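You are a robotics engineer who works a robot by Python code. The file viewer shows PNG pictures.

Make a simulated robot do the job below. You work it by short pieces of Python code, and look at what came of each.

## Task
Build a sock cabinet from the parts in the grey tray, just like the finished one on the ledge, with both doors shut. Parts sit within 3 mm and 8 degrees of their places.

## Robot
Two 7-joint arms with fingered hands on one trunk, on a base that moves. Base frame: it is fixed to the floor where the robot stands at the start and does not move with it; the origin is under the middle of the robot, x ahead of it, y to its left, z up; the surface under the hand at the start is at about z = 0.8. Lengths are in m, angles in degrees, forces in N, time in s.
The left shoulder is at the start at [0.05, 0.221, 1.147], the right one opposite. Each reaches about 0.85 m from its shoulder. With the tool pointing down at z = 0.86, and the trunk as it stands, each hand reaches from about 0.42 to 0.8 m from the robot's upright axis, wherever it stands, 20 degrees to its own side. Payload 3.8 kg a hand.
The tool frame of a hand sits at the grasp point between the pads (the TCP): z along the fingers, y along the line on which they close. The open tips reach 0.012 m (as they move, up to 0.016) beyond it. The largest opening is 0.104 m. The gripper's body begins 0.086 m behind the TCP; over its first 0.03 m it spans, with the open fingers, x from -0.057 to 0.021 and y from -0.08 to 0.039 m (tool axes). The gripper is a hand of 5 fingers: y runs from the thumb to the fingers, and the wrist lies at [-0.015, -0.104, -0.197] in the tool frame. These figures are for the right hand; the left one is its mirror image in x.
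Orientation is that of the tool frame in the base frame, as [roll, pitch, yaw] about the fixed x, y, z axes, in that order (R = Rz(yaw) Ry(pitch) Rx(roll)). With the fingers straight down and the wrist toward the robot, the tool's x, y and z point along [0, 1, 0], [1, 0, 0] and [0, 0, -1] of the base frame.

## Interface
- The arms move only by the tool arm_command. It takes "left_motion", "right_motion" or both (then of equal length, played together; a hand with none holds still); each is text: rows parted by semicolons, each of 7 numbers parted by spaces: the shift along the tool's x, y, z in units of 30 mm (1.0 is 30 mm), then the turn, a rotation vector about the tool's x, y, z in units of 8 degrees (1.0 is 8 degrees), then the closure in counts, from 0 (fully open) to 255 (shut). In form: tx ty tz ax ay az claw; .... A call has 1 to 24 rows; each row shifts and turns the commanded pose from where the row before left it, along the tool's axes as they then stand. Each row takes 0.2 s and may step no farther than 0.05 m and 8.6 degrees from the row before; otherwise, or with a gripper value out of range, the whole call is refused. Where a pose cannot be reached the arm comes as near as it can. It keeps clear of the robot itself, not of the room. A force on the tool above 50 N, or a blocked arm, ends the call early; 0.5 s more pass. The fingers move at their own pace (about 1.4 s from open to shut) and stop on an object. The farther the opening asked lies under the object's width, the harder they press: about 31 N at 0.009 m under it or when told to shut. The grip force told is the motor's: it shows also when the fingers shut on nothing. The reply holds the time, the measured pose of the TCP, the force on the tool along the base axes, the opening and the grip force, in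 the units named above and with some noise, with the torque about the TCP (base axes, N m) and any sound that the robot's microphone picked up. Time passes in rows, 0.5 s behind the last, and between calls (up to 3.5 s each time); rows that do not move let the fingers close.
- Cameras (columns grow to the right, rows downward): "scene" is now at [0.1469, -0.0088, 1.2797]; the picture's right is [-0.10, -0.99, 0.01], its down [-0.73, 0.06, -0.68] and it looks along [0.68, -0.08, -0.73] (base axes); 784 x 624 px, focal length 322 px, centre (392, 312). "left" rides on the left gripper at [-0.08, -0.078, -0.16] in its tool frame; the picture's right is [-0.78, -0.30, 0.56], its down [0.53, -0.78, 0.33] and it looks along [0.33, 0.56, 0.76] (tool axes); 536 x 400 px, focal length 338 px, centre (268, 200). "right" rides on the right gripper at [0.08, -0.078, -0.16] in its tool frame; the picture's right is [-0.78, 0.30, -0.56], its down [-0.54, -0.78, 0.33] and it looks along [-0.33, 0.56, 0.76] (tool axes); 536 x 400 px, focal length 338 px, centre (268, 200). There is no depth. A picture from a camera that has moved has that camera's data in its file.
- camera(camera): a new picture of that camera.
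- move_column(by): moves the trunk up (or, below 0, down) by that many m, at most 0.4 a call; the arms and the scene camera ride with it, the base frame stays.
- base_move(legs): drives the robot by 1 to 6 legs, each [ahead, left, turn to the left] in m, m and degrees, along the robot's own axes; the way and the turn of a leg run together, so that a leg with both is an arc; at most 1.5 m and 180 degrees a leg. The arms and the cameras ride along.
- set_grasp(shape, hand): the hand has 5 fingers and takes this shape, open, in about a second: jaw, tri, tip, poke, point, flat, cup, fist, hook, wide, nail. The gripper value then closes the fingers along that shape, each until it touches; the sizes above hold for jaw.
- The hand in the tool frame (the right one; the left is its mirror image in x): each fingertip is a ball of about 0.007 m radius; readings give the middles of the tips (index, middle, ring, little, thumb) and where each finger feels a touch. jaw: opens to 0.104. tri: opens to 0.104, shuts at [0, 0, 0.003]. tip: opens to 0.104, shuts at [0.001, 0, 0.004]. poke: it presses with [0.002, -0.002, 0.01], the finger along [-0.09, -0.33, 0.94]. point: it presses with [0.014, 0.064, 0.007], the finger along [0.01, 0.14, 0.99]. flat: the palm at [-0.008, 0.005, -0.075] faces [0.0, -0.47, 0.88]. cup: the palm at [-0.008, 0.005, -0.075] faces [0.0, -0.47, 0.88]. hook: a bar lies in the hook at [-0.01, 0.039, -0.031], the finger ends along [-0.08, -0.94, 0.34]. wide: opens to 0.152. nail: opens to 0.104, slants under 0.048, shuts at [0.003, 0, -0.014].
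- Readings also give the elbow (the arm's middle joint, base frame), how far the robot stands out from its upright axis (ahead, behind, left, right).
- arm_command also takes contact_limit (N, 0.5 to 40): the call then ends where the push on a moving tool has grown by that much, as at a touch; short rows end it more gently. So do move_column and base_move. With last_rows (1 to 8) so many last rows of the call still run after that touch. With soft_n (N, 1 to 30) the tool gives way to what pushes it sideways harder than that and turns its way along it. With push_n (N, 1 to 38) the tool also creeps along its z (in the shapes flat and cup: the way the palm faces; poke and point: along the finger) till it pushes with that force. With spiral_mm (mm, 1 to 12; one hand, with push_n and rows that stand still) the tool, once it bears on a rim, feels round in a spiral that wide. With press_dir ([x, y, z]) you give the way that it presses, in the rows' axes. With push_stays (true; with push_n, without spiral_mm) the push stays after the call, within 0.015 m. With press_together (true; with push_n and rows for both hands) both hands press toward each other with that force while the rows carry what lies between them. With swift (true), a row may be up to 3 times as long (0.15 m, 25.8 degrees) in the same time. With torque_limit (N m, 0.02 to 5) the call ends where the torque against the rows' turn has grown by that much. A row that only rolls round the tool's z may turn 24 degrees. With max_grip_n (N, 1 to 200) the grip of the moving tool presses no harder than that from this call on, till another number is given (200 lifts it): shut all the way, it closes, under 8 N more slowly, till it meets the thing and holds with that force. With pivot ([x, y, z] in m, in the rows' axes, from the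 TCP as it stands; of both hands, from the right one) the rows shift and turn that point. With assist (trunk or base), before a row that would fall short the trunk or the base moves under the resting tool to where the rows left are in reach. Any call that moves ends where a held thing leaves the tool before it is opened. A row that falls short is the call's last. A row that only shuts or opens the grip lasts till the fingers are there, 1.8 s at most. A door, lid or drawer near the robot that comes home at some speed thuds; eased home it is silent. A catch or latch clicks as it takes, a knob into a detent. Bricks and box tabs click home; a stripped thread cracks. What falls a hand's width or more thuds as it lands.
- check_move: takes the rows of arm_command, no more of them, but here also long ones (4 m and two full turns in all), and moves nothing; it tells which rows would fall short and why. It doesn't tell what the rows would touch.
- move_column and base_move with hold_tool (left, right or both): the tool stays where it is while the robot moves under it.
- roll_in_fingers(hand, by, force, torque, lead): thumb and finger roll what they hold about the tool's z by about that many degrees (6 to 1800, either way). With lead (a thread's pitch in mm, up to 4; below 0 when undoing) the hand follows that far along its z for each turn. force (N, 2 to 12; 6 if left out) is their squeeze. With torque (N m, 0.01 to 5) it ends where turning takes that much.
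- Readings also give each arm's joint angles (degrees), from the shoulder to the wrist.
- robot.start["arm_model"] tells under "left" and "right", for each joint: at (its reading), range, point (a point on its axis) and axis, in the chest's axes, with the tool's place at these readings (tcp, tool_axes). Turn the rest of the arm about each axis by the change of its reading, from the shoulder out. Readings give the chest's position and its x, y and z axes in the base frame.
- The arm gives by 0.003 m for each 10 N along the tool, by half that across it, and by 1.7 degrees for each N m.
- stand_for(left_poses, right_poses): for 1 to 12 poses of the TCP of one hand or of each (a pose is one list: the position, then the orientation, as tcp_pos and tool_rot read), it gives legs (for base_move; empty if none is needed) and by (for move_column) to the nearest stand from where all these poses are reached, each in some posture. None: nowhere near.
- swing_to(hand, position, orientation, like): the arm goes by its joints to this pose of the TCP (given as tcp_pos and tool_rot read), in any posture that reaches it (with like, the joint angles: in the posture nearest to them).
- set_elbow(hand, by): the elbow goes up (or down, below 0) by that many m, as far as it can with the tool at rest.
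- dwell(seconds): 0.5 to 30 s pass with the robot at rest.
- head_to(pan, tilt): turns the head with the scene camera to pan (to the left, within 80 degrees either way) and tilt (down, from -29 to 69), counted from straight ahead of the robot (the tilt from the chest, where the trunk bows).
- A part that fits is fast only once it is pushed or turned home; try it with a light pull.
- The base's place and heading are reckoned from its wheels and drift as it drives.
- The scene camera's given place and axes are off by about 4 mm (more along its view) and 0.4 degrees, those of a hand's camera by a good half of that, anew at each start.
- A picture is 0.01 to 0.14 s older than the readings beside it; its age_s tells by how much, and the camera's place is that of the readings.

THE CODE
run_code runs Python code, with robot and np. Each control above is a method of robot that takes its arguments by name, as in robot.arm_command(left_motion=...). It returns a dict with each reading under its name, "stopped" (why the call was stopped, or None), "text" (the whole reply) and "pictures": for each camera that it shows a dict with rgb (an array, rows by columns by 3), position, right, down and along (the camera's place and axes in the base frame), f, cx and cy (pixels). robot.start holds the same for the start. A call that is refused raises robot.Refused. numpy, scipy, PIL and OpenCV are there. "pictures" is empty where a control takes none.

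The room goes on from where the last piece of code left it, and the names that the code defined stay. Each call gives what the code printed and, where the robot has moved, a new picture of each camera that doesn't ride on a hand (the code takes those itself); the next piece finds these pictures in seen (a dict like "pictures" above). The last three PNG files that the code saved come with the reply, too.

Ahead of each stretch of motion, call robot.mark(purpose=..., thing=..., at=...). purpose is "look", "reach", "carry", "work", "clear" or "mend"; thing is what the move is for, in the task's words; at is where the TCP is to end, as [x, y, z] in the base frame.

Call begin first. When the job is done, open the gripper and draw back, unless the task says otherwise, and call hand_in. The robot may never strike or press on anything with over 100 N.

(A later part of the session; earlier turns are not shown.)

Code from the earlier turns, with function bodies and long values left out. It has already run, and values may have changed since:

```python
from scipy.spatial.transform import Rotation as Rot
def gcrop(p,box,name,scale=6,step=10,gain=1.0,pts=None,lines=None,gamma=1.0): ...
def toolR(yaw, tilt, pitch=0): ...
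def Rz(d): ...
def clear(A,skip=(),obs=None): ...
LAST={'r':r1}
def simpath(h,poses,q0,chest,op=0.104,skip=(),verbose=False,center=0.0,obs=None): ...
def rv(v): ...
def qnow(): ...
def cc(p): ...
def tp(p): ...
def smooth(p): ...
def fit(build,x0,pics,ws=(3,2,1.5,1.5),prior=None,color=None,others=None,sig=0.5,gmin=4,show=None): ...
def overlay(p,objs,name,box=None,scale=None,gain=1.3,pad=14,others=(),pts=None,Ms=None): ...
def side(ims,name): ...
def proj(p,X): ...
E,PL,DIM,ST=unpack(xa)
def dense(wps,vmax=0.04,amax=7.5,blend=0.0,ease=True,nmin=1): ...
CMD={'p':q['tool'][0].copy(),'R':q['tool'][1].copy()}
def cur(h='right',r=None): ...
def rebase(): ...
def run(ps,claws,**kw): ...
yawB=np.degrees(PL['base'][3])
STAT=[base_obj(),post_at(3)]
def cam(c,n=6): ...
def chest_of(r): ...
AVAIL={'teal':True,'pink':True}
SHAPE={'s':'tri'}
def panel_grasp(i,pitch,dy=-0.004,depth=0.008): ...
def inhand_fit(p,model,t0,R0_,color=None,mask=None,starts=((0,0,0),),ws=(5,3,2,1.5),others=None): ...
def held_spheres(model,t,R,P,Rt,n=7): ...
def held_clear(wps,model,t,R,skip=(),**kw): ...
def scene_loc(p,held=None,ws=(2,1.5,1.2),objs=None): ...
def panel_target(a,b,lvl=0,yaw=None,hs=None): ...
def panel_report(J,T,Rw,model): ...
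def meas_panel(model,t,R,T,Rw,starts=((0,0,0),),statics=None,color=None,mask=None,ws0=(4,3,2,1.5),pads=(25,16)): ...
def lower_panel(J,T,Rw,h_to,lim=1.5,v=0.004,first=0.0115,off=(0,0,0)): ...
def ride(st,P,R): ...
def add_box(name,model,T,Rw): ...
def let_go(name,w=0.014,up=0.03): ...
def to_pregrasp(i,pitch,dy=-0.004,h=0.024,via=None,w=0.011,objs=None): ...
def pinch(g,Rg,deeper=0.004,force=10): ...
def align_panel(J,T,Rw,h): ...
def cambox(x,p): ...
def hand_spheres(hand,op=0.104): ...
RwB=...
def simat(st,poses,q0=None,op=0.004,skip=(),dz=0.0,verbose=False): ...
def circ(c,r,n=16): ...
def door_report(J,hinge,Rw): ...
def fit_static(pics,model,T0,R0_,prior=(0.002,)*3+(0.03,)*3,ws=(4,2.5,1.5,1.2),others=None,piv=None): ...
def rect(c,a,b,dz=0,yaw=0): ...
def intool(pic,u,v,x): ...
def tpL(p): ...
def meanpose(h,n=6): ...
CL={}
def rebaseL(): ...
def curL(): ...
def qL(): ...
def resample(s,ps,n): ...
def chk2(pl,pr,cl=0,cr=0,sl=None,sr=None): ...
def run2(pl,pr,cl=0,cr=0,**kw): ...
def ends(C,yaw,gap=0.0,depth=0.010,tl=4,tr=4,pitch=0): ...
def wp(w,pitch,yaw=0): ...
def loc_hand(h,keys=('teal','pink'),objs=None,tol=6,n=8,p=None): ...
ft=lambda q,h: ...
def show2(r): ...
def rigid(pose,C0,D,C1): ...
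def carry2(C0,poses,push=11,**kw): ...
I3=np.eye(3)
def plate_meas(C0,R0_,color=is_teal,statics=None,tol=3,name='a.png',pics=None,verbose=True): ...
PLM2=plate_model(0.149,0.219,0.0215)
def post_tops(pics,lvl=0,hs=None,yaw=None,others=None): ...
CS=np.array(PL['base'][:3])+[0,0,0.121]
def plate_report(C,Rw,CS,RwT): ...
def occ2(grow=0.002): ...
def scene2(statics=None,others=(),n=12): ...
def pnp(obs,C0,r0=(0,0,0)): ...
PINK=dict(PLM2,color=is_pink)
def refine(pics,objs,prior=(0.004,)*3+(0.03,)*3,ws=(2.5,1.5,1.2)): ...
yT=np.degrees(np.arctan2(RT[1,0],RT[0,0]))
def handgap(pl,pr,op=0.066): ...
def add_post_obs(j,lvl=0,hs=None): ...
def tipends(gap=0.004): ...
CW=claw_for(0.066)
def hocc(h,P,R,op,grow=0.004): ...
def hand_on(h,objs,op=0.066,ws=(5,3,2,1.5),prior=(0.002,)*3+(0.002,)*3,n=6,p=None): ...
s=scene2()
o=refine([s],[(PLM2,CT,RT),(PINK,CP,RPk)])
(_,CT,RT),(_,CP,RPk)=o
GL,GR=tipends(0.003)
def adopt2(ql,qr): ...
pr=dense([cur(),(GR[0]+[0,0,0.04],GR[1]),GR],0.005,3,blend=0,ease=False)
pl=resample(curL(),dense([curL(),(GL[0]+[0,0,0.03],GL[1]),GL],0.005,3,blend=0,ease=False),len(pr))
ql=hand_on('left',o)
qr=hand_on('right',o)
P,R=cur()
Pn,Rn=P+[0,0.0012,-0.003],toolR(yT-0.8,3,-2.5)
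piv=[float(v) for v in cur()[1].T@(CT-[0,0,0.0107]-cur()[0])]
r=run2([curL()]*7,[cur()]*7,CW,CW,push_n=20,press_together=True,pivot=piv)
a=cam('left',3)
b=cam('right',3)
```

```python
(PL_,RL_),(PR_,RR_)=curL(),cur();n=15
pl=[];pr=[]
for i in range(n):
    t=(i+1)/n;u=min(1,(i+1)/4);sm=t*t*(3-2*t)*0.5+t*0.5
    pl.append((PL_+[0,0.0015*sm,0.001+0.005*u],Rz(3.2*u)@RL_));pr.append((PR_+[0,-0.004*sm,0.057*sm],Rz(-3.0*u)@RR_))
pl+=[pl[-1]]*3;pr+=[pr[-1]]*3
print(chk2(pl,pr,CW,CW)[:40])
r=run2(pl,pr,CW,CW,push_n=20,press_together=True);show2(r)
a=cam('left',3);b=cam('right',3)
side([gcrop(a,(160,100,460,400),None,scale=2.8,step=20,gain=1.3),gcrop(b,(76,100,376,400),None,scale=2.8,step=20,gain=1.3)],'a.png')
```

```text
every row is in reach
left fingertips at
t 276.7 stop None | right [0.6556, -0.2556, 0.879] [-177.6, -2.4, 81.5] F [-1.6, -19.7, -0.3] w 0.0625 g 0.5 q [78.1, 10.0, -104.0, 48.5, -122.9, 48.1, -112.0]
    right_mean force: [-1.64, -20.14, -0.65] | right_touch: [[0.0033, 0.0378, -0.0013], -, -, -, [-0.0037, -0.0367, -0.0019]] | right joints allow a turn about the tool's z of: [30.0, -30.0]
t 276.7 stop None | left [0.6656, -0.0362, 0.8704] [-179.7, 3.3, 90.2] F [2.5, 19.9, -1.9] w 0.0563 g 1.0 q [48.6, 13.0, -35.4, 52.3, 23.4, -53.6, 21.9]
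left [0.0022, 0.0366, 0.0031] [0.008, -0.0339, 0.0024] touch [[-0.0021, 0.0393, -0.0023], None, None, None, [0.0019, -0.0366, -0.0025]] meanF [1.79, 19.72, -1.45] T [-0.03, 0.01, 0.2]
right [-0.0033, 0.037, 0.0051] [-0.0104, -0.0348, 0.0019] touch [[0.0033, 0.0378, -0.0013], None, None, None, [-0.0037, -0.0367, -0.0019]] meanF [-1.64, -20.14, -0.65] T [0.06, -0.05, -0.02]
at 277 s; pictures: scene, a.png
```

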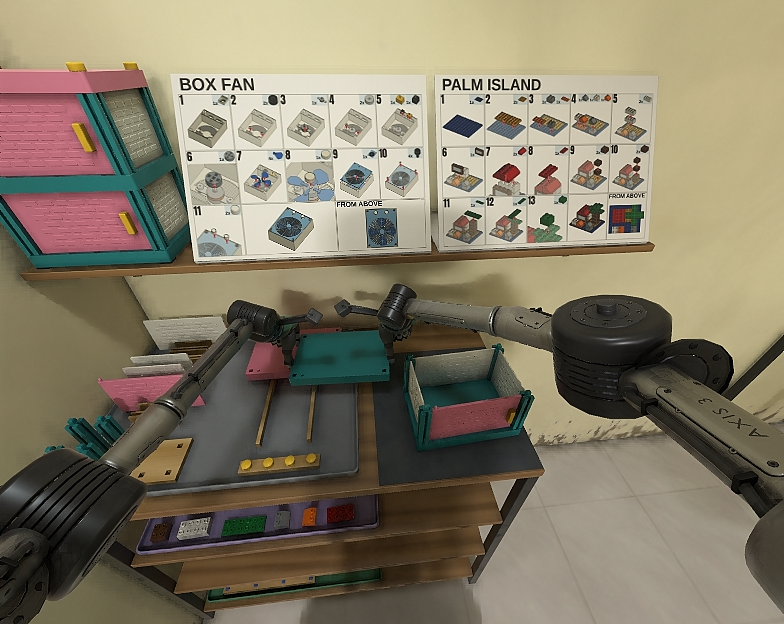

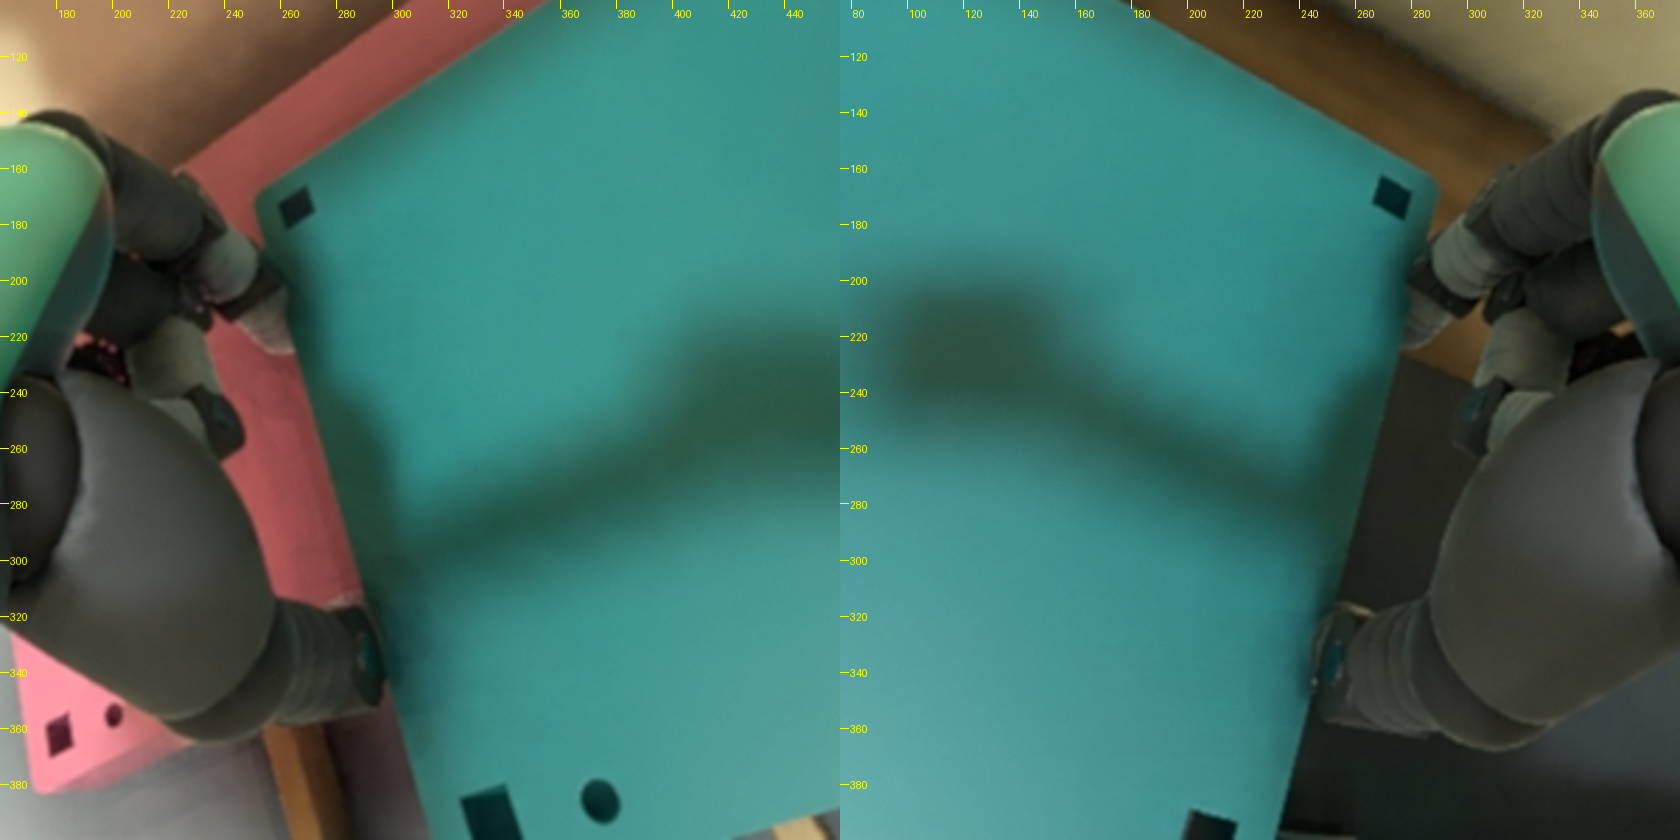

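```python
def plate_multi(C0,R0_,model,others=(),name='a.png',statics=None):
    """held plate from the scene camera and both hand cameras (each hand may be off a little)"""
    s=scene2(statics=statics,others=[(model,C0,R0_)]+list(others));pics=[s]
    for h in('left','right'):
        p=cam(h,5);q=cc(p);q['_sm']=smooth(p);P,R=(tp if h=='right' else tpL)(p);q['occ']=hocc(h,P,R,0.066,0.005)[:25];q['tool']=(P,R);q['k']=6 if h=='left' else 12;pics.append(q)
    def b(x,pp):
        C,Rw=C0+x[:3],rv(x[3:6])@R0_
        if 'k' in pp and pp.get('cam')!='scene':
            k=pp['k'];Z=rv(x[k+3:k+6]);P=pp['tool'][0];return [(model,P+Z@(C-P)+x[k:k+3]-HB[pp['cam']],Z@Rw)]
        return [(model,C,Rw)]
    x,info=fit(b,np.zeros(18),pics,ws=(9,5,3,1.5,1.2),prior=(0.006,)*3+(0.03,)*3+((0.0012,)*3+(0.0015,)*3)*2,others=list(others))
    C,Rw=C0+x[:3],rv(x[3:6])@R0_
    print('plate',C,np.degrees(Rot.from_matrix(Rw).as_rotvec()).round(2),'hands',(x[6:9]*1000).round(1),(x[12:15]*1000).round(1),[(pp['cam'],len(M['ei'])) for pp,_,M in info['Ms']],info['med'])
    if name:
        uv=proj(s,C)[0].astype(int)
        side([overlay(pics[1],b(x,pics[1]),None,box=(220,100,536,400),scale=1.7),overlay(s,b(x,s)+list(STAT),None,box=(uv[0]-85,uv[1]-45,uv[0]+85,uv[1]+85),scale=4.5,gain=1.4),overlay(pics[2],b(x,pics[2]),None,box=(0,100,316,400),scale=1.7)],name)
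    return C,Rw,pics
HB={'left':np.array([-0.0008,-0.0012,0.0004]),'right':np.array([-0.0005,0.0004,0.0012])}
PL['pink']=np.array([0.7098,-0.0335,0.8433,0.006])
C,Rw,pics=plate_multi(np.array([0.652,-0.150,0.882]),rv([-0.03,0,0])@Rz(yT),PLM2,others=[(PINK,PL['pink'][:3],rv([0,0,PL['pink'][3]]))])
for q_ in pics[1:]: print(q_['cam'],(Rw.T@(q_['tool'][0]-C)*1000).round(1))
```

```text
scene [ 0.   0.1 -0.1] [0.02 0.02 0.02] 683 0.18
plate [ 0.6492 -0.1519  0.8806] [-2.65  0.91 -3.78] hands [0.1 0.3 0.2] [ 0.7 -0.3  0. ] [('scene', 198), ('left', 397), ('right', 362)] 0.17
left [  7.3 111.5  -4. ]
right [   8.  -109.1   -7. ]
at 277 s; pictures: a.png
```

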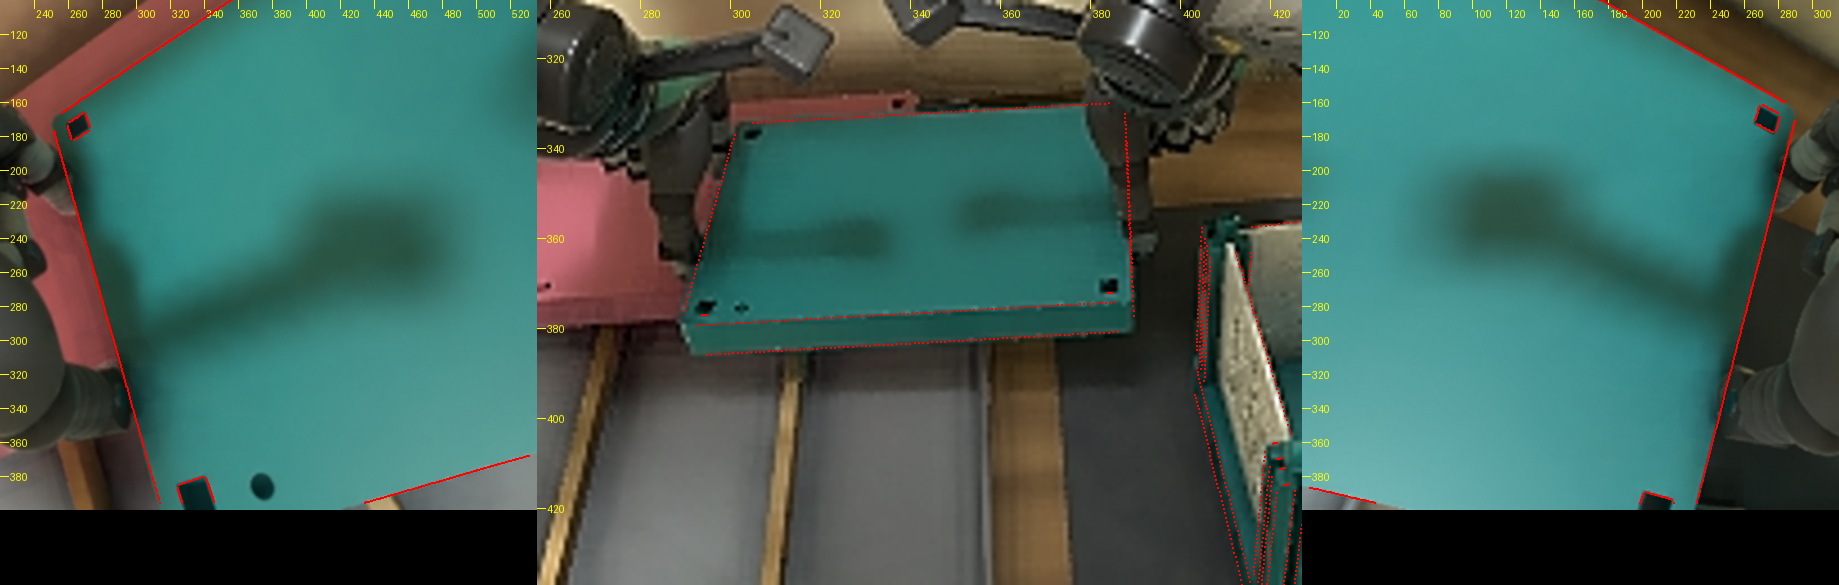

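```python
def hands_for(C0,R0_,path):
    """hand poses that take the plate from (C0,R0_) along path; the roll about the plate's x is made by shifting only"""
    pl=[];pr=[];L_,R_=curL(),cur()
    for C_,Rp in path:
        D=Rp@R0_.T;v=Rot.from_matrix(R0_.T@Rp).as_rotvec();Dh=R0_@rv([0,v[1],v[2]])@R0_.T
        pl.append((C_+D@(L_[0]-C0),Dh@L_[1]));pr.append((C_+D@(R_[0]-C0),Dh@R_[1]))
    return pl,pr
def plate_spheres(C_,Rp):
    g_=np.array([[a*0.07,b*0.105,-0.0165] for a in np.linspace(-1,1,9) for b in np.linspace(-1,1,13)]);return np.c_[C_+g_@Rp.T,np.full(len(g_),0.005)]
def plan2(C0,R0_,wps,v=0.012,blend=2,skip=(),still=0):
    path=dense([(C0,R0_)]+wps,v,1.2,blend=blend);pl,pr=hands_for(C0,R0_,path);ch=chest_of(LAST['r'])
    best={}
    for C_,Rp in path:
        for k,d in clear(plate_spheres(C_,Rp),skip).items(): best[k]=min(best.get(k,9),d)
    print('rows',len(path),'plate',{k:round(d,3) for k,d in best.items() if d<0.025})
    for h,pp,q0 in(('left',pl,qL()),('right',pr,qnow())):
        o_=simpath(h,pp,q0,ch,op=0.06,skip=skip);print(h,{k:d for k,d in o_[0].items() if d<0.025},o_[1:])
    print(chk2(pl,pr,CW,CW)[:30].split('\n')[0]);return pl+[pl[-1]]*still,pr+[pr[-1]]*still
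C1=np.array([0.565,-0.175,0.977])
pl,pr=plan2(C,Rw,[(np.array([0.63,-0.148,0.945]),Rz(-2)),(C1,Rz(0))],v=0.012,blend=3)
```

```text
rows 15 plate {'post2_0': 0.024, 'peg2_0': 0.022}
left {} ('err', np.float64(0.0), 'margin', 35, array([ 38.,  23., -33.,  94.,  19., -80.,  37.]))
right {'peg2_0': 0.024} ('err', np.float64(0.0), 'margin', 33, array([  90.,   31., -104.,   89., -127.,   60., -102.]))
every row is in reach
at 277 s; pictures: scene
```

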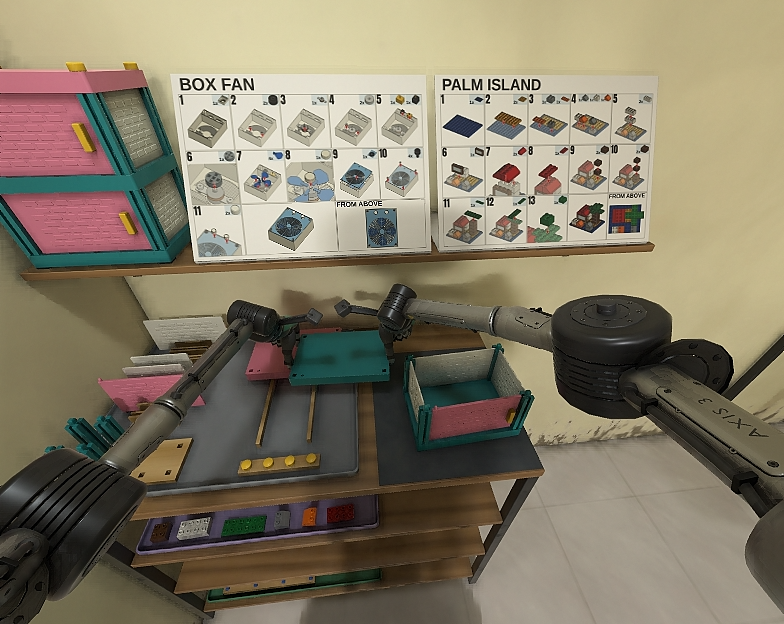

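```python
robot.mark(purpose="carry",thing="teal shelf",at=[float(v) for v in ends(CS,yawB)[1][0]])
r=run2(pl,pr,CW,CW,push_n=20,press_together=True);show2(r)
C,Rw,pics=plate_multi(C1,I3,PLM2,others=[(PINK,PL['pink'][:3],rv([0,0,PL['pink'][3]]))])
for q_ in pics[1:]: print(q_['cam'],(Rw.T@(q_['tool'][0]-C)*1000).round(1))
```

```text
t 280.2 stop None | right [0.5784, -0.278, 0.97] [-178.4, -2.6, 85.1] F [-0.5, -20.0, -1.3] w 0.0637 g 0.6 q [89.5, 31.5, -104.2, 88.8, -127.1, 60.0, -101.9]
    right_touch: [[0.0027, 0.039, -0.0038], -, -, -, [-0.0041, -0.0379, -0.0029]] | right joints allow a turn about the tool's z of: [90.0, -40.0]
t 280.2 stop None | left [0.5755, -0.0596, 0.9743] [179.3, 3.3, 93.8] F [-0.4, 20.3, -1.2] w 0.0574 g 0.1 q [37.4, 22.6, -32.6, 94.6, 18.4, -80.0, 36.9]
left [0.0033, 0.0378, 0.0039] [0.008, -0.0339, 0.0024] touch [[-0.0021, 0.0389, 0.0004], None, None, None, [0.0025, -0.0357, -0.0024]] meanF None T [-0.01, -0.01, 0.22]
right [-0.0025, 0.0367, 0.0046] [-0.0096, -0.0359, 0.0021] touch [[0.0027, 0.039, -0.0038], None, None, None, [-0.0041, -0.0379, -0.0029]] meanF None T [0.03, 0.01, -0.06]
scene [ 0.1  0.  -0.2] [0.01 0.02 0.01] 663 0.19
plate [ 0.5663 -0.1743  0.9771] [ 1.19 -0.56  0.01] hands [ 0.3 -0.4 -0.3] [1.3 0.5 1. ] [('scene', 255), ('left', 378), ('right', 344)] 0.13
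left [  7.3 110.7  -5.2]
right [   8.3 -108.3   -5.2]
at 280 s; pictures: scene, a.png
```

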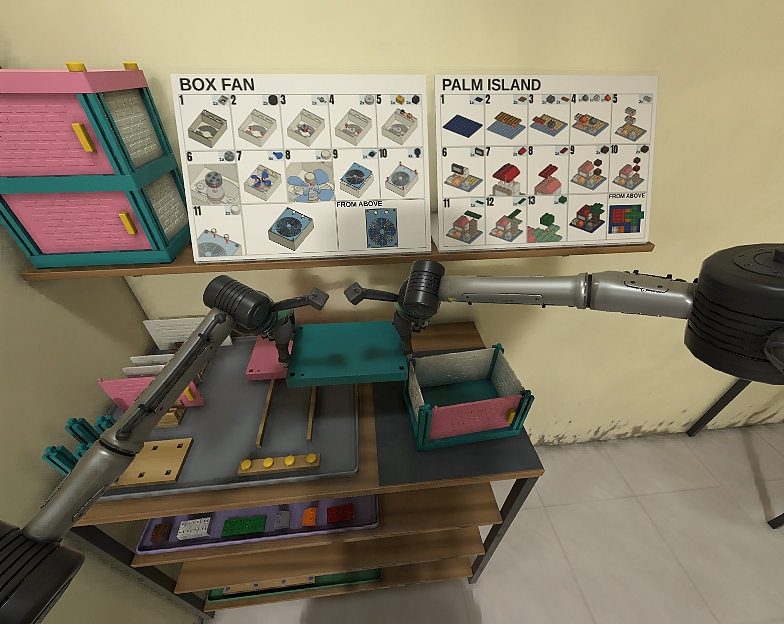

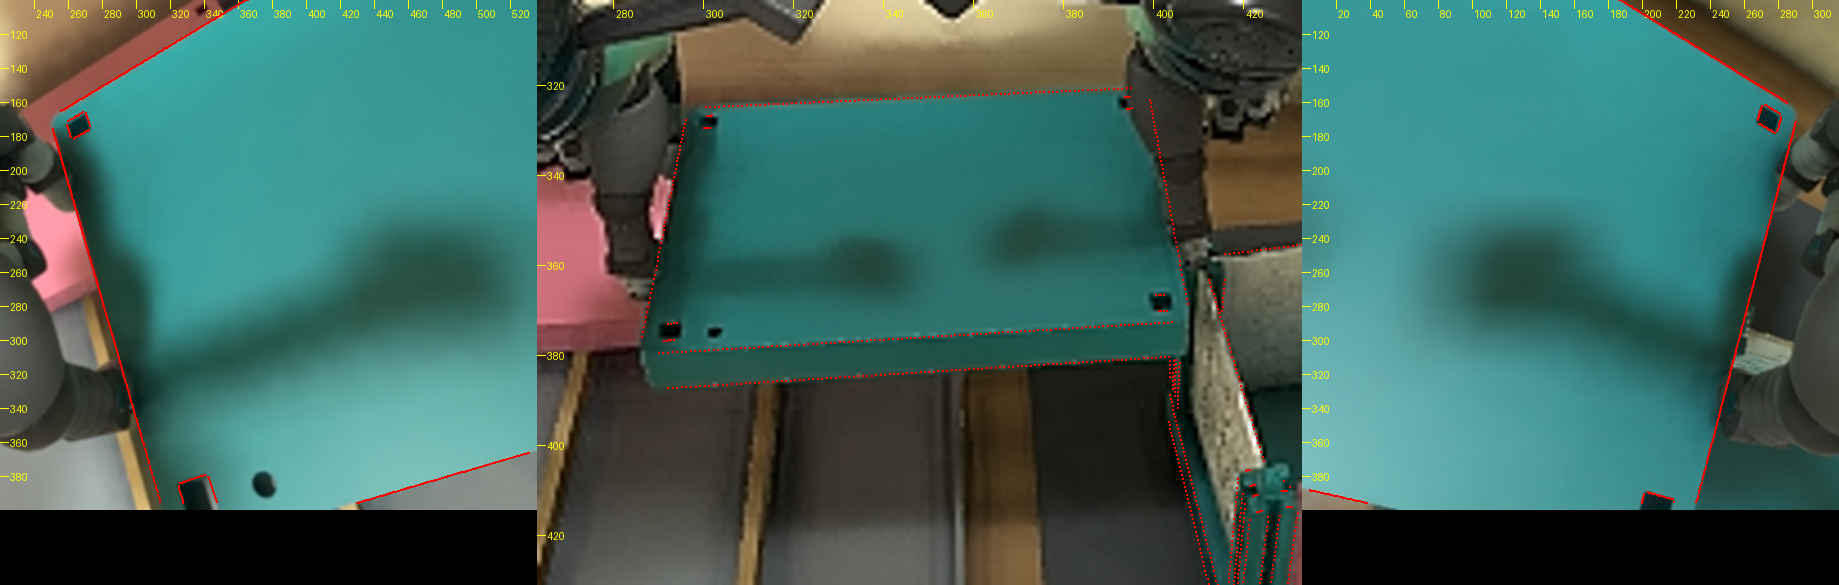

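```python
AVAIL['pink']=False
pl,pr=plan2(C,Rw,[(CS+[0.008,0.04,0.025],Rz(3.5)),(CS+[0,0,0.017],RwB,0.009)],v=0.0135,blend=3)
assert len(pl)<=24
r=run2(pl,pr,CW,CW,push_n=20,press_together=True);show2(r)
C,Rw,pics=plate_multi(CS+[0,0,0.017],RwB,PLM2)
for q_ in pics[1:]: print(q_['cam'],(Rw.T@(q_['tool'][0]-C)*1000).round(1))
d=plate_report(C,Rw,CS,RwB)
```

```text
rows 23 plate {'post3_0': 0.017, 'post2_0': 0.017, 'post1_0': 0.017, 'post0_0': 0.017, 'sideL0': 0.017, 'sideR0': 0.017, 'back0': 0.017, 'door0': 0.018, 'peg0_0': 0.007, 'peg1_0': 0.007, 'peg2_0': 0.007, 'peg3_0': 0.007}
left {'post2_0': 0.024, 'sideL0': 0.022, 'peg2_0': 0.018} ('err', np.float64(0.0), 'margin', 18, array([ 42.,  -5., -51.,  83.,  -2., -89.,  59.]))
right {'post3_0': 0.022, 'sideR0': 0.021, 'back0': 0.023, 'peg3_0': 0.016} ('err', np.float64(0.0), 'margin', 37, array([  92.,   67., -109.,  100., -119.,   44., -130.]))
every row is in reach
t 285.3 stop None | right [0.5361, -0.5085, 0.961] [-178.1, -2.9, 90.3] F [-0.2, -15.5, -0.5] w 0.0678 g 0.0 q [89.7, 68.0, -106.2, 99.8, -117.9, 42.9, -132.9]
    right_touch: [[0.0058, 0.0412, -0.0006], -, -, -, [0.0004, -0.0422, -0.0011]] | right joints allow a turn about the tool's z of: [150.0, -20.0]
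t 285.3 stop None | left [0.5114, -0.2869, 0.9638] [179.8, 3.8, 97.5] F [-0.1, 14.9, -1.0] w 0.061 g 0.6 q [40.2, -4.7, -49.8, 84.7, -3.1, -89.7, 57.8]
left [0.0035, 0.0394, 0.0039] [0.0082, -0.0368, 0.0024] touch [[-0.0022, 0.04, 0.0018], None, None, None, [0.0027, -0.0375, -0.0014]] meanF None T [0.0, -0.04, -0.03]
right [-0.0002, 0.04, 0.0042] [-0.0066, -0.0417, 0.0023] touch [[0.0058, 0.0412, -0.0006], None, None, None, [0.0004, -0.0422, -0.0011]] meanF None T [0.03, -0.04, 0.52]
scene [-0.1  0.1  0.2] [ 0.   -0.01 -0.05] 473 0.23
plate [ 0.5079 -0.402   0.965 ] [1.   2.03 4.22] hands [-0.8 -0.2 -0.6] [-0.1 -1.2  0.2] [('scene', 230), ('left', 283), ('right', 326)] 0.15
left [  7.4 110.6  -3.4]
right [  11.6 -113.3   -2.8]
holes FL FR BL BR hinge (mm)
 [[-5.1  2.2 19.1]
 [-4.4  2.3 15.4]
 [-5.2  2.8 14.6]
 [-4.5  2.8 10.9]
 [-5.   2.2 18.8]]
at 285 s; pictures: scene, a.png
```

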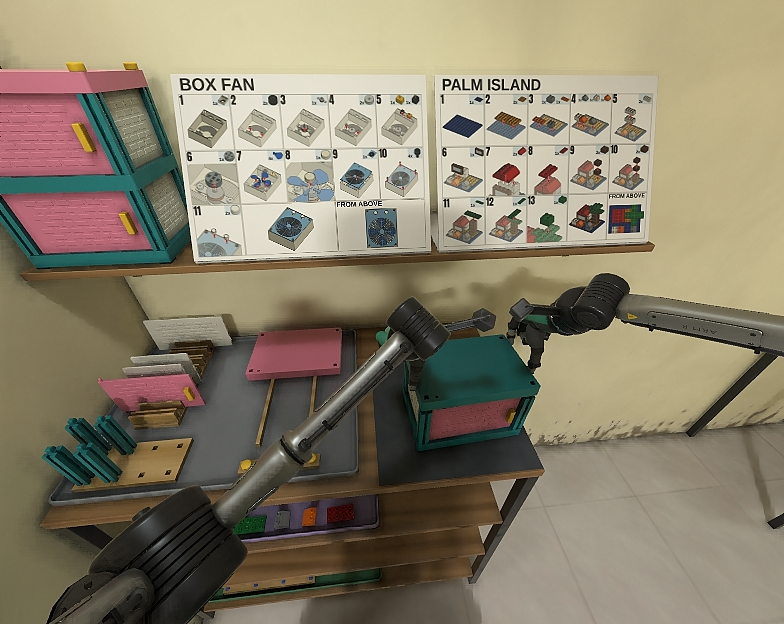

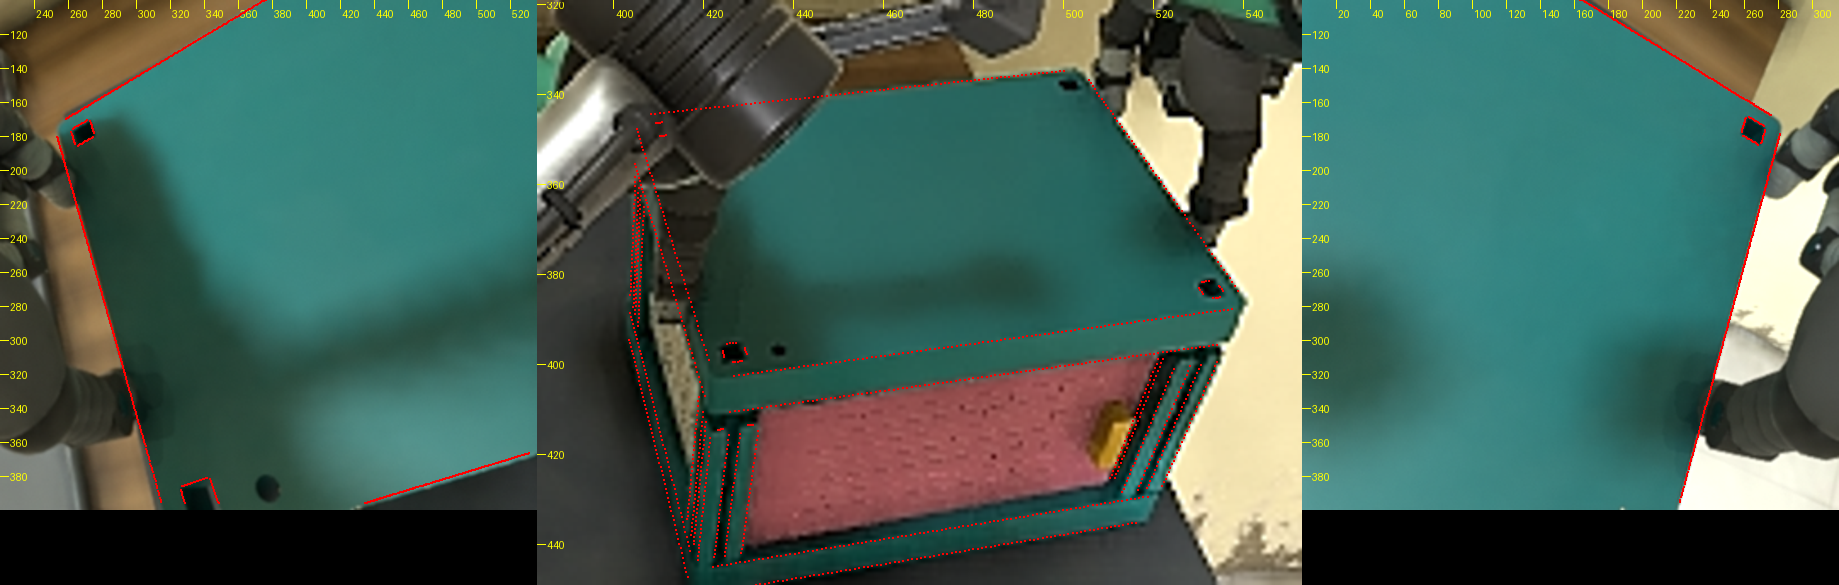

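```python
path=dense([(C,Rw),(CS+[0,0,0.0138],RwB)],0.002,0.7,blend=0,ease=False);pl,pr=hands_for(C,Rw,path)
pr=[(P_,Rz(1.0*min(1,(i+1)/2))@R_) for i,(P_,R_) in enumerate(pr)]
pl+=[pl[-1]]*2;pr+=[pr[-1]]*2;print(len(pl))
r=run2(pl,pr,CW,CW,push_n=20,press_together=True);show2(r)
C,Rw,pics=plate_multi(CS+[0,0,0.0138],RwB,PLM2)
for q_ in pics[1:]: print(q_['cam'],(Rw.T@(q_['tool'][0]-C)*1000).round(1))
d=plate_report(C,Rw,CS,RwB)
```

```text
6
t 286.9 stop None | right [0.54, -0.5104, 0.9608] [-179.9, -2.9, 90.7] F [0.5, -19.2, -0.9] w 0.064 g 0.0 q [89.2, 68.5, -106.1, 100.0, -120.0, 41.2, -132.2]
    right_mean force: [-0.01, -20.12, -0.79] | right_touch: [[0.0046, 0.0411, 0.0001], -, -, -, [0.0003, -0.0419, 0.0004]] | right joints allow a turn about the tool's z of: [160.0, -20.0]
t 286.9 stop None | left [0.5174, -0.2901, 0.9596] [177.9, 3.8, 97.4] F [0.4, 20.0, -1.1] w 0.0614 g 0.9 q [40.1, -4.8, -50.7, 83.7, -4.7, -87.9, 58.7]
left [0.0035, 0.0394, 0.0039] [0.0083, -0.0373, 0.0014] touch [[-0.0018, 0.0409, 0.0018], None, None, None, [0.0025, -0.0384, -0.0019]] meanF [-0.19, 20.18, -0.58] T [-0.01, 0.03, 0.15]
right [-0.0002, 0.04, 0.0042] [-0.0059, -0.0402, 0.0015] touch [[0.0046, 0.0411, 0.0001], None, None, None, [0.0003, -0.0419, 0.0004]] meanF [-0.01, -20.12, -0.79] T [0.01, -0.02, 0.29]
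scene [ 0.1  0.1 -0. ] [ 0.   -0.    0.01] 461 0.19
plate [ 0.5122 -0.4042  0.9632] [-0.41  0.43  3.71] hands [-0.  -1.2  0.2] [ 0.5 -0.6  0.5] [('scene', 217), ('left', 389), ('right', 321)] 0.12
left [  8.2 109.3  -3.1]
right [  11.9 -112.3   -3. ]
holes FL FR BL BR hinge (mm)
 [[ 0.5 -0.2 13. ]
 [-0.5 -0.2 14.3]
 [ 0.5 -0.9 12. ]
 [-0.6 -0.9 13.3]
 [ 0.4 -0.2 13.1]]
at 287 s; pictures: scene, a.png
```

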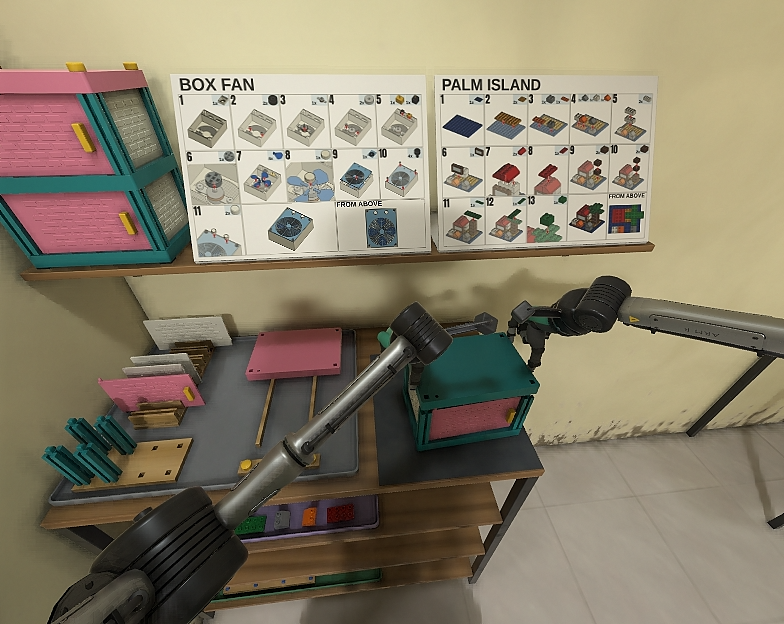

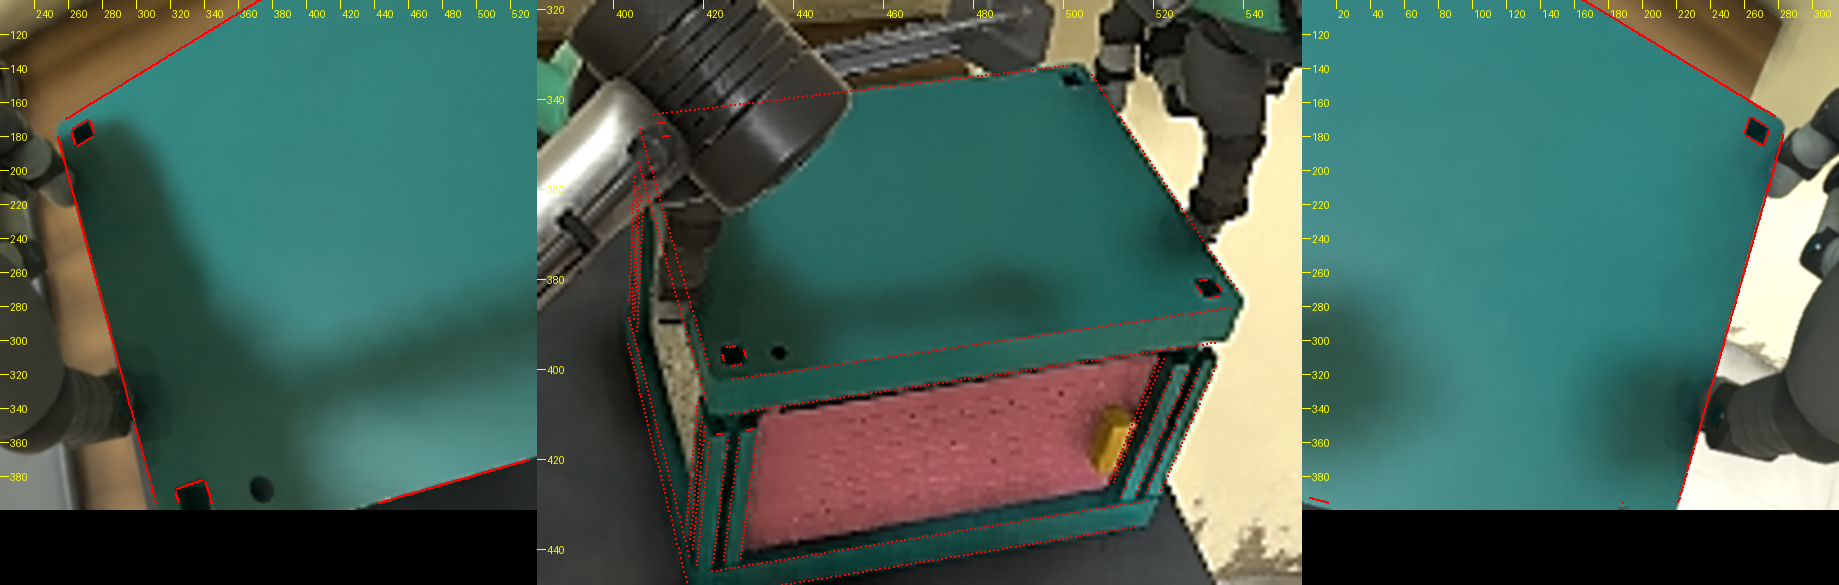

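```python
path=[(CS+[0,0,0.012],RwB)]+[(CS+[0,0,z],RwB) for z in (0.0105,0.009,0.0075,0.0055,0.003)];pl,pr=hands_for(C,Rw,path)
pl+=[pl[-1]]*2;pr+=[pr[-1]]*2
try: r=run2(pl,pr,CW,CW,push_n=20,press_together=True,contact_limit=6)
except robot.Refused as e:
    print('refused',e);r=run2(pl,pr,CW,CW,push_n=20,press_together=True)
show2(r)
C,Rw,pics=plate_multi(CS+[0,0,0.005],RwB,PLM2)
for q_ in pics[1:]: print(q_['cam'],(Rw.T@(q_['tool'][0]-C)*1000).round(1))
d=plate_report(C,Rw,CS,RwB)
```

```text
t 288.6 stop None | right [0.5406, -0.511, 0.9505] [179.6, -2.7, 90.7] F [0.1, -20.1, -1.5] w 0.0653 g 0.0 q [87.9, 67.9, -106.4, 99.4, -122.2, 39.9, -130.4]
    right_mean force: [0.03, -20.39, -1.5] | right_touch: [[0.005, 0.0402, 0.0004], -, -, -, [0.0002, -0.0405, -0.0012]] | right joints allow a turn about the tool's z of: [160.0, -20.0]
t 288.6 stop None | left [0.5159, -0.2903, 0.9513] [177.6, 3.6, 97.7] F [0.5, 20.2, -1.0] w 0.0614 g 0.5 q [39.4, -4.7, -51.2, 83.0, -5.6, -86.8, 59.6]
left [0.0035, 0.0394, 0.0039] [0.0083, -0.0373, 0.0014] touch [[-0.0018, 0.0407, 0.0016], None, None, None, [0.0034, -0.0382, -0.0024]] meanF [0.1, 19.97, -1.04] T [-0.01, -0.02, 0.17]
right [0.0, 0.0394, 0.0043] [-0.0052, -0.0399, 0.0025] touch [[0.005, 0.0402, 0.0004], None, None, None, [0.0002, -0.0405, -0.0012]] meanF [0.03, -20.39, -1.5] T [0.01, 0.0, 0.3]
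scene [ 0.1  0.2 -0.1] [0.01 0.01 0.02] 440 0.2
plate [ 0.5125 -0.4037  0.9536] [-0.07  0.28  3.9 ] hands [-0.5 -1.1  0. ] [1.  0.3 0.5] [('scene', 203), ('left', 415), ('right', 327)] 0.16
left [  7.7 109.4  -3.5]
right [  12.8 -112.3   -3.7]
holes FL FR BL BR hinge (mm)
 [[ 0.5  0.2  3.7]
 [ 0.2  0.2  3.9]
 [ 0.5 -0.   3.1]
 [ 0.2 -0.   3.3]
 [ 0.5  0.2  3.8]]
at 289 s; pictures: scene, a.png
```

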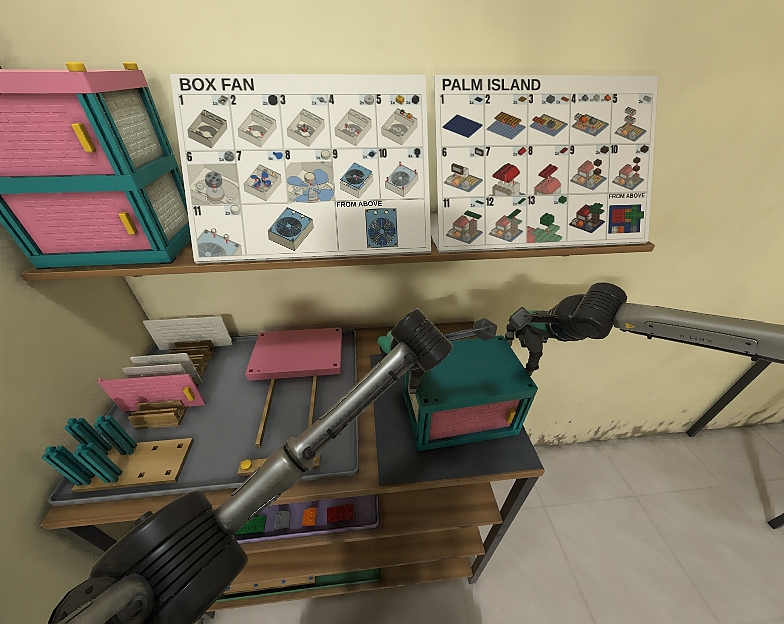

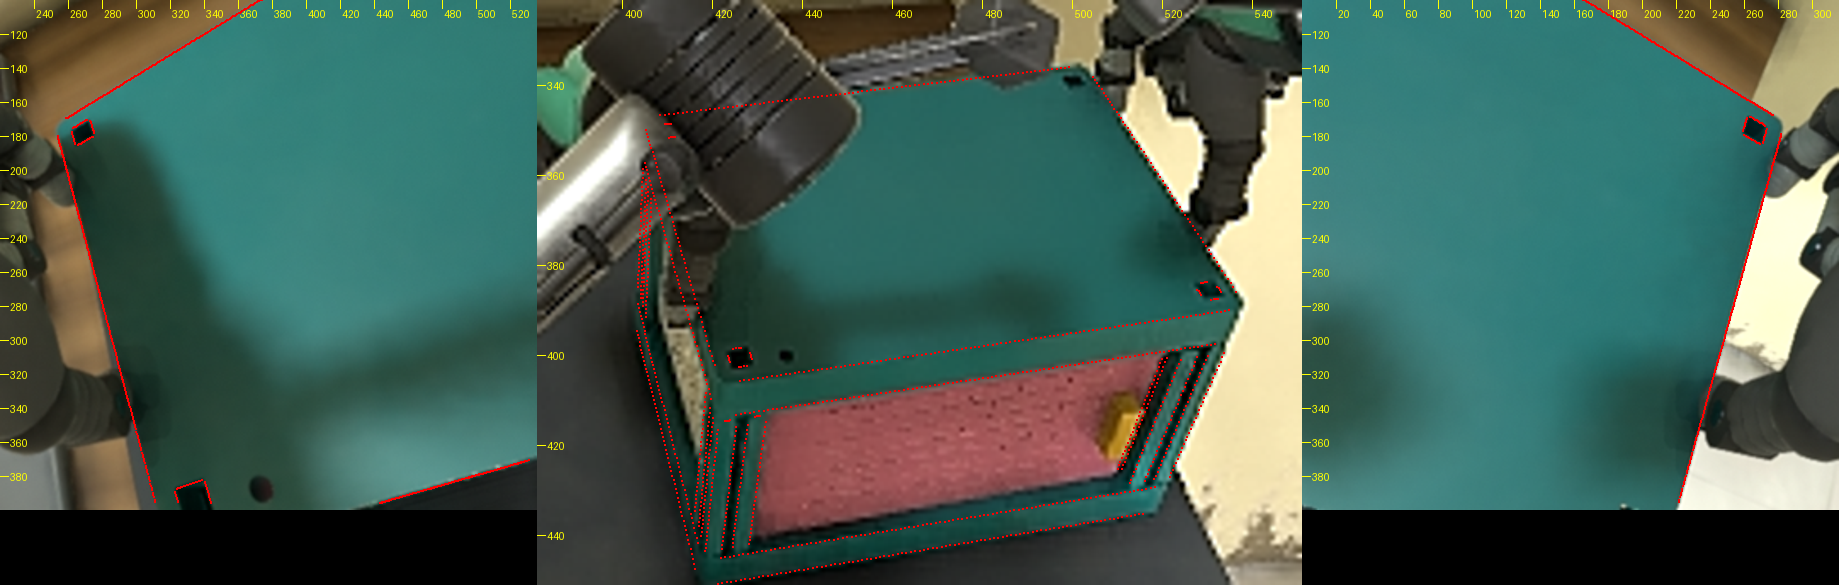

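```python
robot.mark(purpose="work",thing="press the teal shelf home",at=[float(v) for v in cur()[0]-[0,0,0.004]])
path=[(C+[0,0,-z],Rw) for z in (0.002,0.004,0.006,0.0075)];pl,pr=hands_for(C,Rw,path)
pl+=[pl[-1]]*2;pr+=[pr[-1]]*2
r=run2(pl,pr,CW,CW,push_n=20,press_together=True);show2(r)
C,Rw,pics=plate_multi(CS,RwB,PLM2)
for q_ in pics[1:]: print(q_['cam'],(Rw.T@(q_['tool'][0]-C)*1000).round(1))
d=plate_report(C,Rw,CS,RwB)
```

```text
t 290.3 stop None | right [0.5402, -0.5088, 0.9457] [179.4, -2.6, 90.7] F [0.9, -18.7, 2.2] w 0.0619 g 0.1 q [87.2, 67.3, -106.4, 99.1, -123.5, 39.5, -129.2]
    right_mean force: [0.69, -18.04, 3.08] | right_touch: [[0.0018, 0.0419, 0.0087], -, -, -, [-0.0033, -0.0446, 0.0042]] | right joints allow a turn about the tool's z of: [160.0, -10.0]
t 290.3 stop None | left [0.5157, -0.2929, 0.9457] [177.2, 3.8, 97.6] F [-1.1, 19.0, 4.2] w 0.0633 g 0.9 q [39.1, -4.9, -51.6, 82.4, -6.0, -86.1, 59.9]
left [0.0025, 0.0411, 0.0032] [0.0096, -0.038, 0.0022] touch [[-0.0003, 0.0455, 0.0074], None, None, None, [0.0049, -0.0436, -0.0002]] meanF [-1.46, 18.64, 4.01] T [0.11, -0.02, 0.15]
right [-0.001, 0.0377, 0.0039] [-0.0056, -0.0378, 0.0021] touch [[0.0018, 0.0419, 0.0087], None, None, None, [-0.0033, -0.0446, 0.0042]] meanF [0.69, -18.04, 3.08] T [-0.11, 0.08, 0.26]
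scene [0.  0.2 0. ] [ 0.03 -0.01 -0.  ] 428 0.19
plate [ 0.5118 -0.4038  0.9521] [ 0.33 -0.32  3.89] hands [-0.7 -0.7  0. ] [-0.2 -1.   0.2] [('scene', 188), ('left', 415), ('right', 308)] 0.16
left [  6.3 107.5  -5.7]
right [  12.6 -110.3   -5.5]
holes FL FR BL BR hinge (mm)
 [[ 0.1  0.3  2.3]
 [-0.3  0.3  1.1]
 [ 0.1 -0.   3. ]
 [-0.3 -0.   1.9]
 [ 0.1  0.3  2.1]]
at 290 s; pictures: scene, a.png
```

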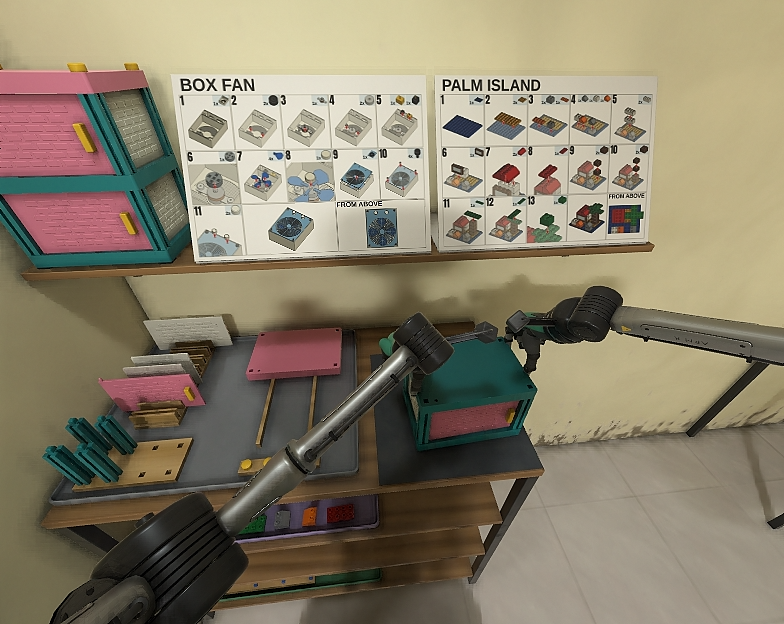

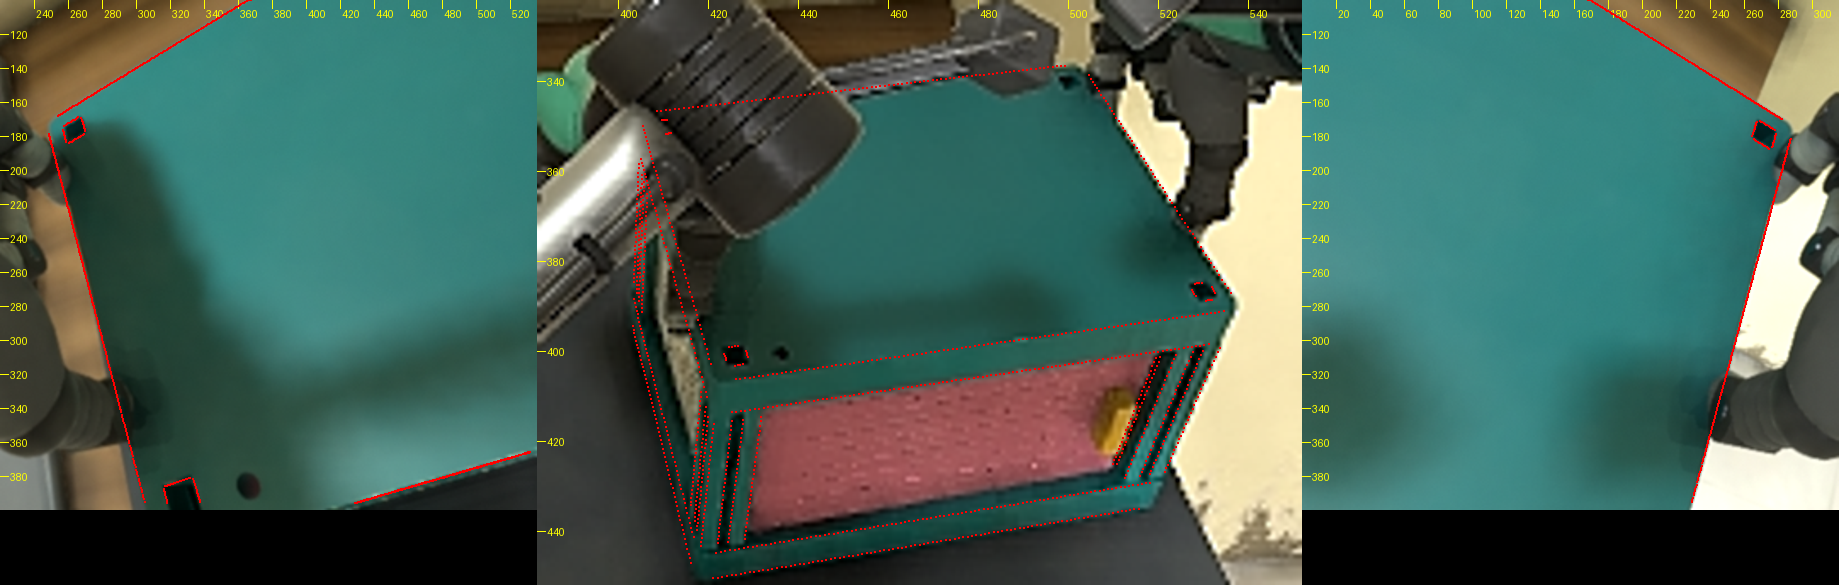

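```python
robot.mark(purpose="clear",thing="teal shelf",at=[float(v) for v in cur()[0]+RwB@[0,-0.022,0.035]])
(PL_,RL_),(PR_,RR_)=curL(),cur()
steps=[(0.003,0.002),(0.009,0.003),(0.016,0.003),(0.021,0.008),(0.023,0.022),(0.023,0.034)]
r=run2([(PL_+RwB@[0,a,z],RL_) for a,z in steps],[(PR_+RwB@[0,-a,z],RR_) for a,z in steps],CW,CW);show2(r)
rebase();rebaseL()
C,Rw,pics=plate_multi(CS+[0,0,0.001],RwB,PLM2)
d=plate_report(C,Rw,CS,RwB)
s=pics[0];gcrop(s,(395,380,545,455),'b.png',scale=10,step=10,gain=1.7)
```

```text
t 292.0 stop stopped in row 6 (left hand): the held thing left the tool; the commanded pose is now the measured one | right [0.5414, -0.5192, 0.9588] [179.5, -3.4, 91.4] F [-0.5, 1.2, 5.0] w 0.0652 g 0.0 q [88.4, 69.2, -105.2, 98.5, -118.0, 39.3, -135.4]
    right_touch: [-, -, -, -, [0.0083, -0.0472, 0.0099]] | right joints allow a turn about the tool's z of: [160.0, -10.0] | stopped in row 6 (left hand): the held thing left the tool; the commanded pose is now the measured one
t 292.0 stop stopped in row 6 (left hand): the held thing left the tool; the commanded pose is now the measured one | left [0.5126, -0.2781, 0.9599] [177.5, 4.4, 96.8] F [-0.4, 0.1, 0.0] w 0.0662 g 0.1 q [40.7, -0.6, -52.8, 87.4, -1.5, -87.9, 60.4]
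left [-0.0001, 0.0397, 0.0039] [0.0, -0.0412, 0.0028] touch None meanF None T [0.01, -0.03, 0.05]
right [-0.0001, 0.0398, 0.004] [0.0055, -0.0432, 0.002] touch [None, None, None, None, [0.0083, -0.0472, 0.0099]] meanF None T [0.03, 0.22, -0.03]
scene [-0.   0.2  0.1] [ 0.03 -0.01 -0.03] 437 0.2
plate [ 0.5123 -0.4043  0.9509] [ 0.59 -0.65  4.1 ] hands [ 0.3 -0.9  0.4] [-0.   0.2 -0.3] [('scene', 223), ('left', 554), ('right', 358)] 0.13
holes FL FR BL BR hinge (mm)
 [[ 0.3 -0.5  1.1]
 [ 0.6 -0.5 -0.8]
 [ 0.3 -0.3  2.6]
 [ 0.6 -0.3  0.6]
 [ 0.3 -0.5  0.9]]
at 292 s; pictures: scene, a.png, b.png
```

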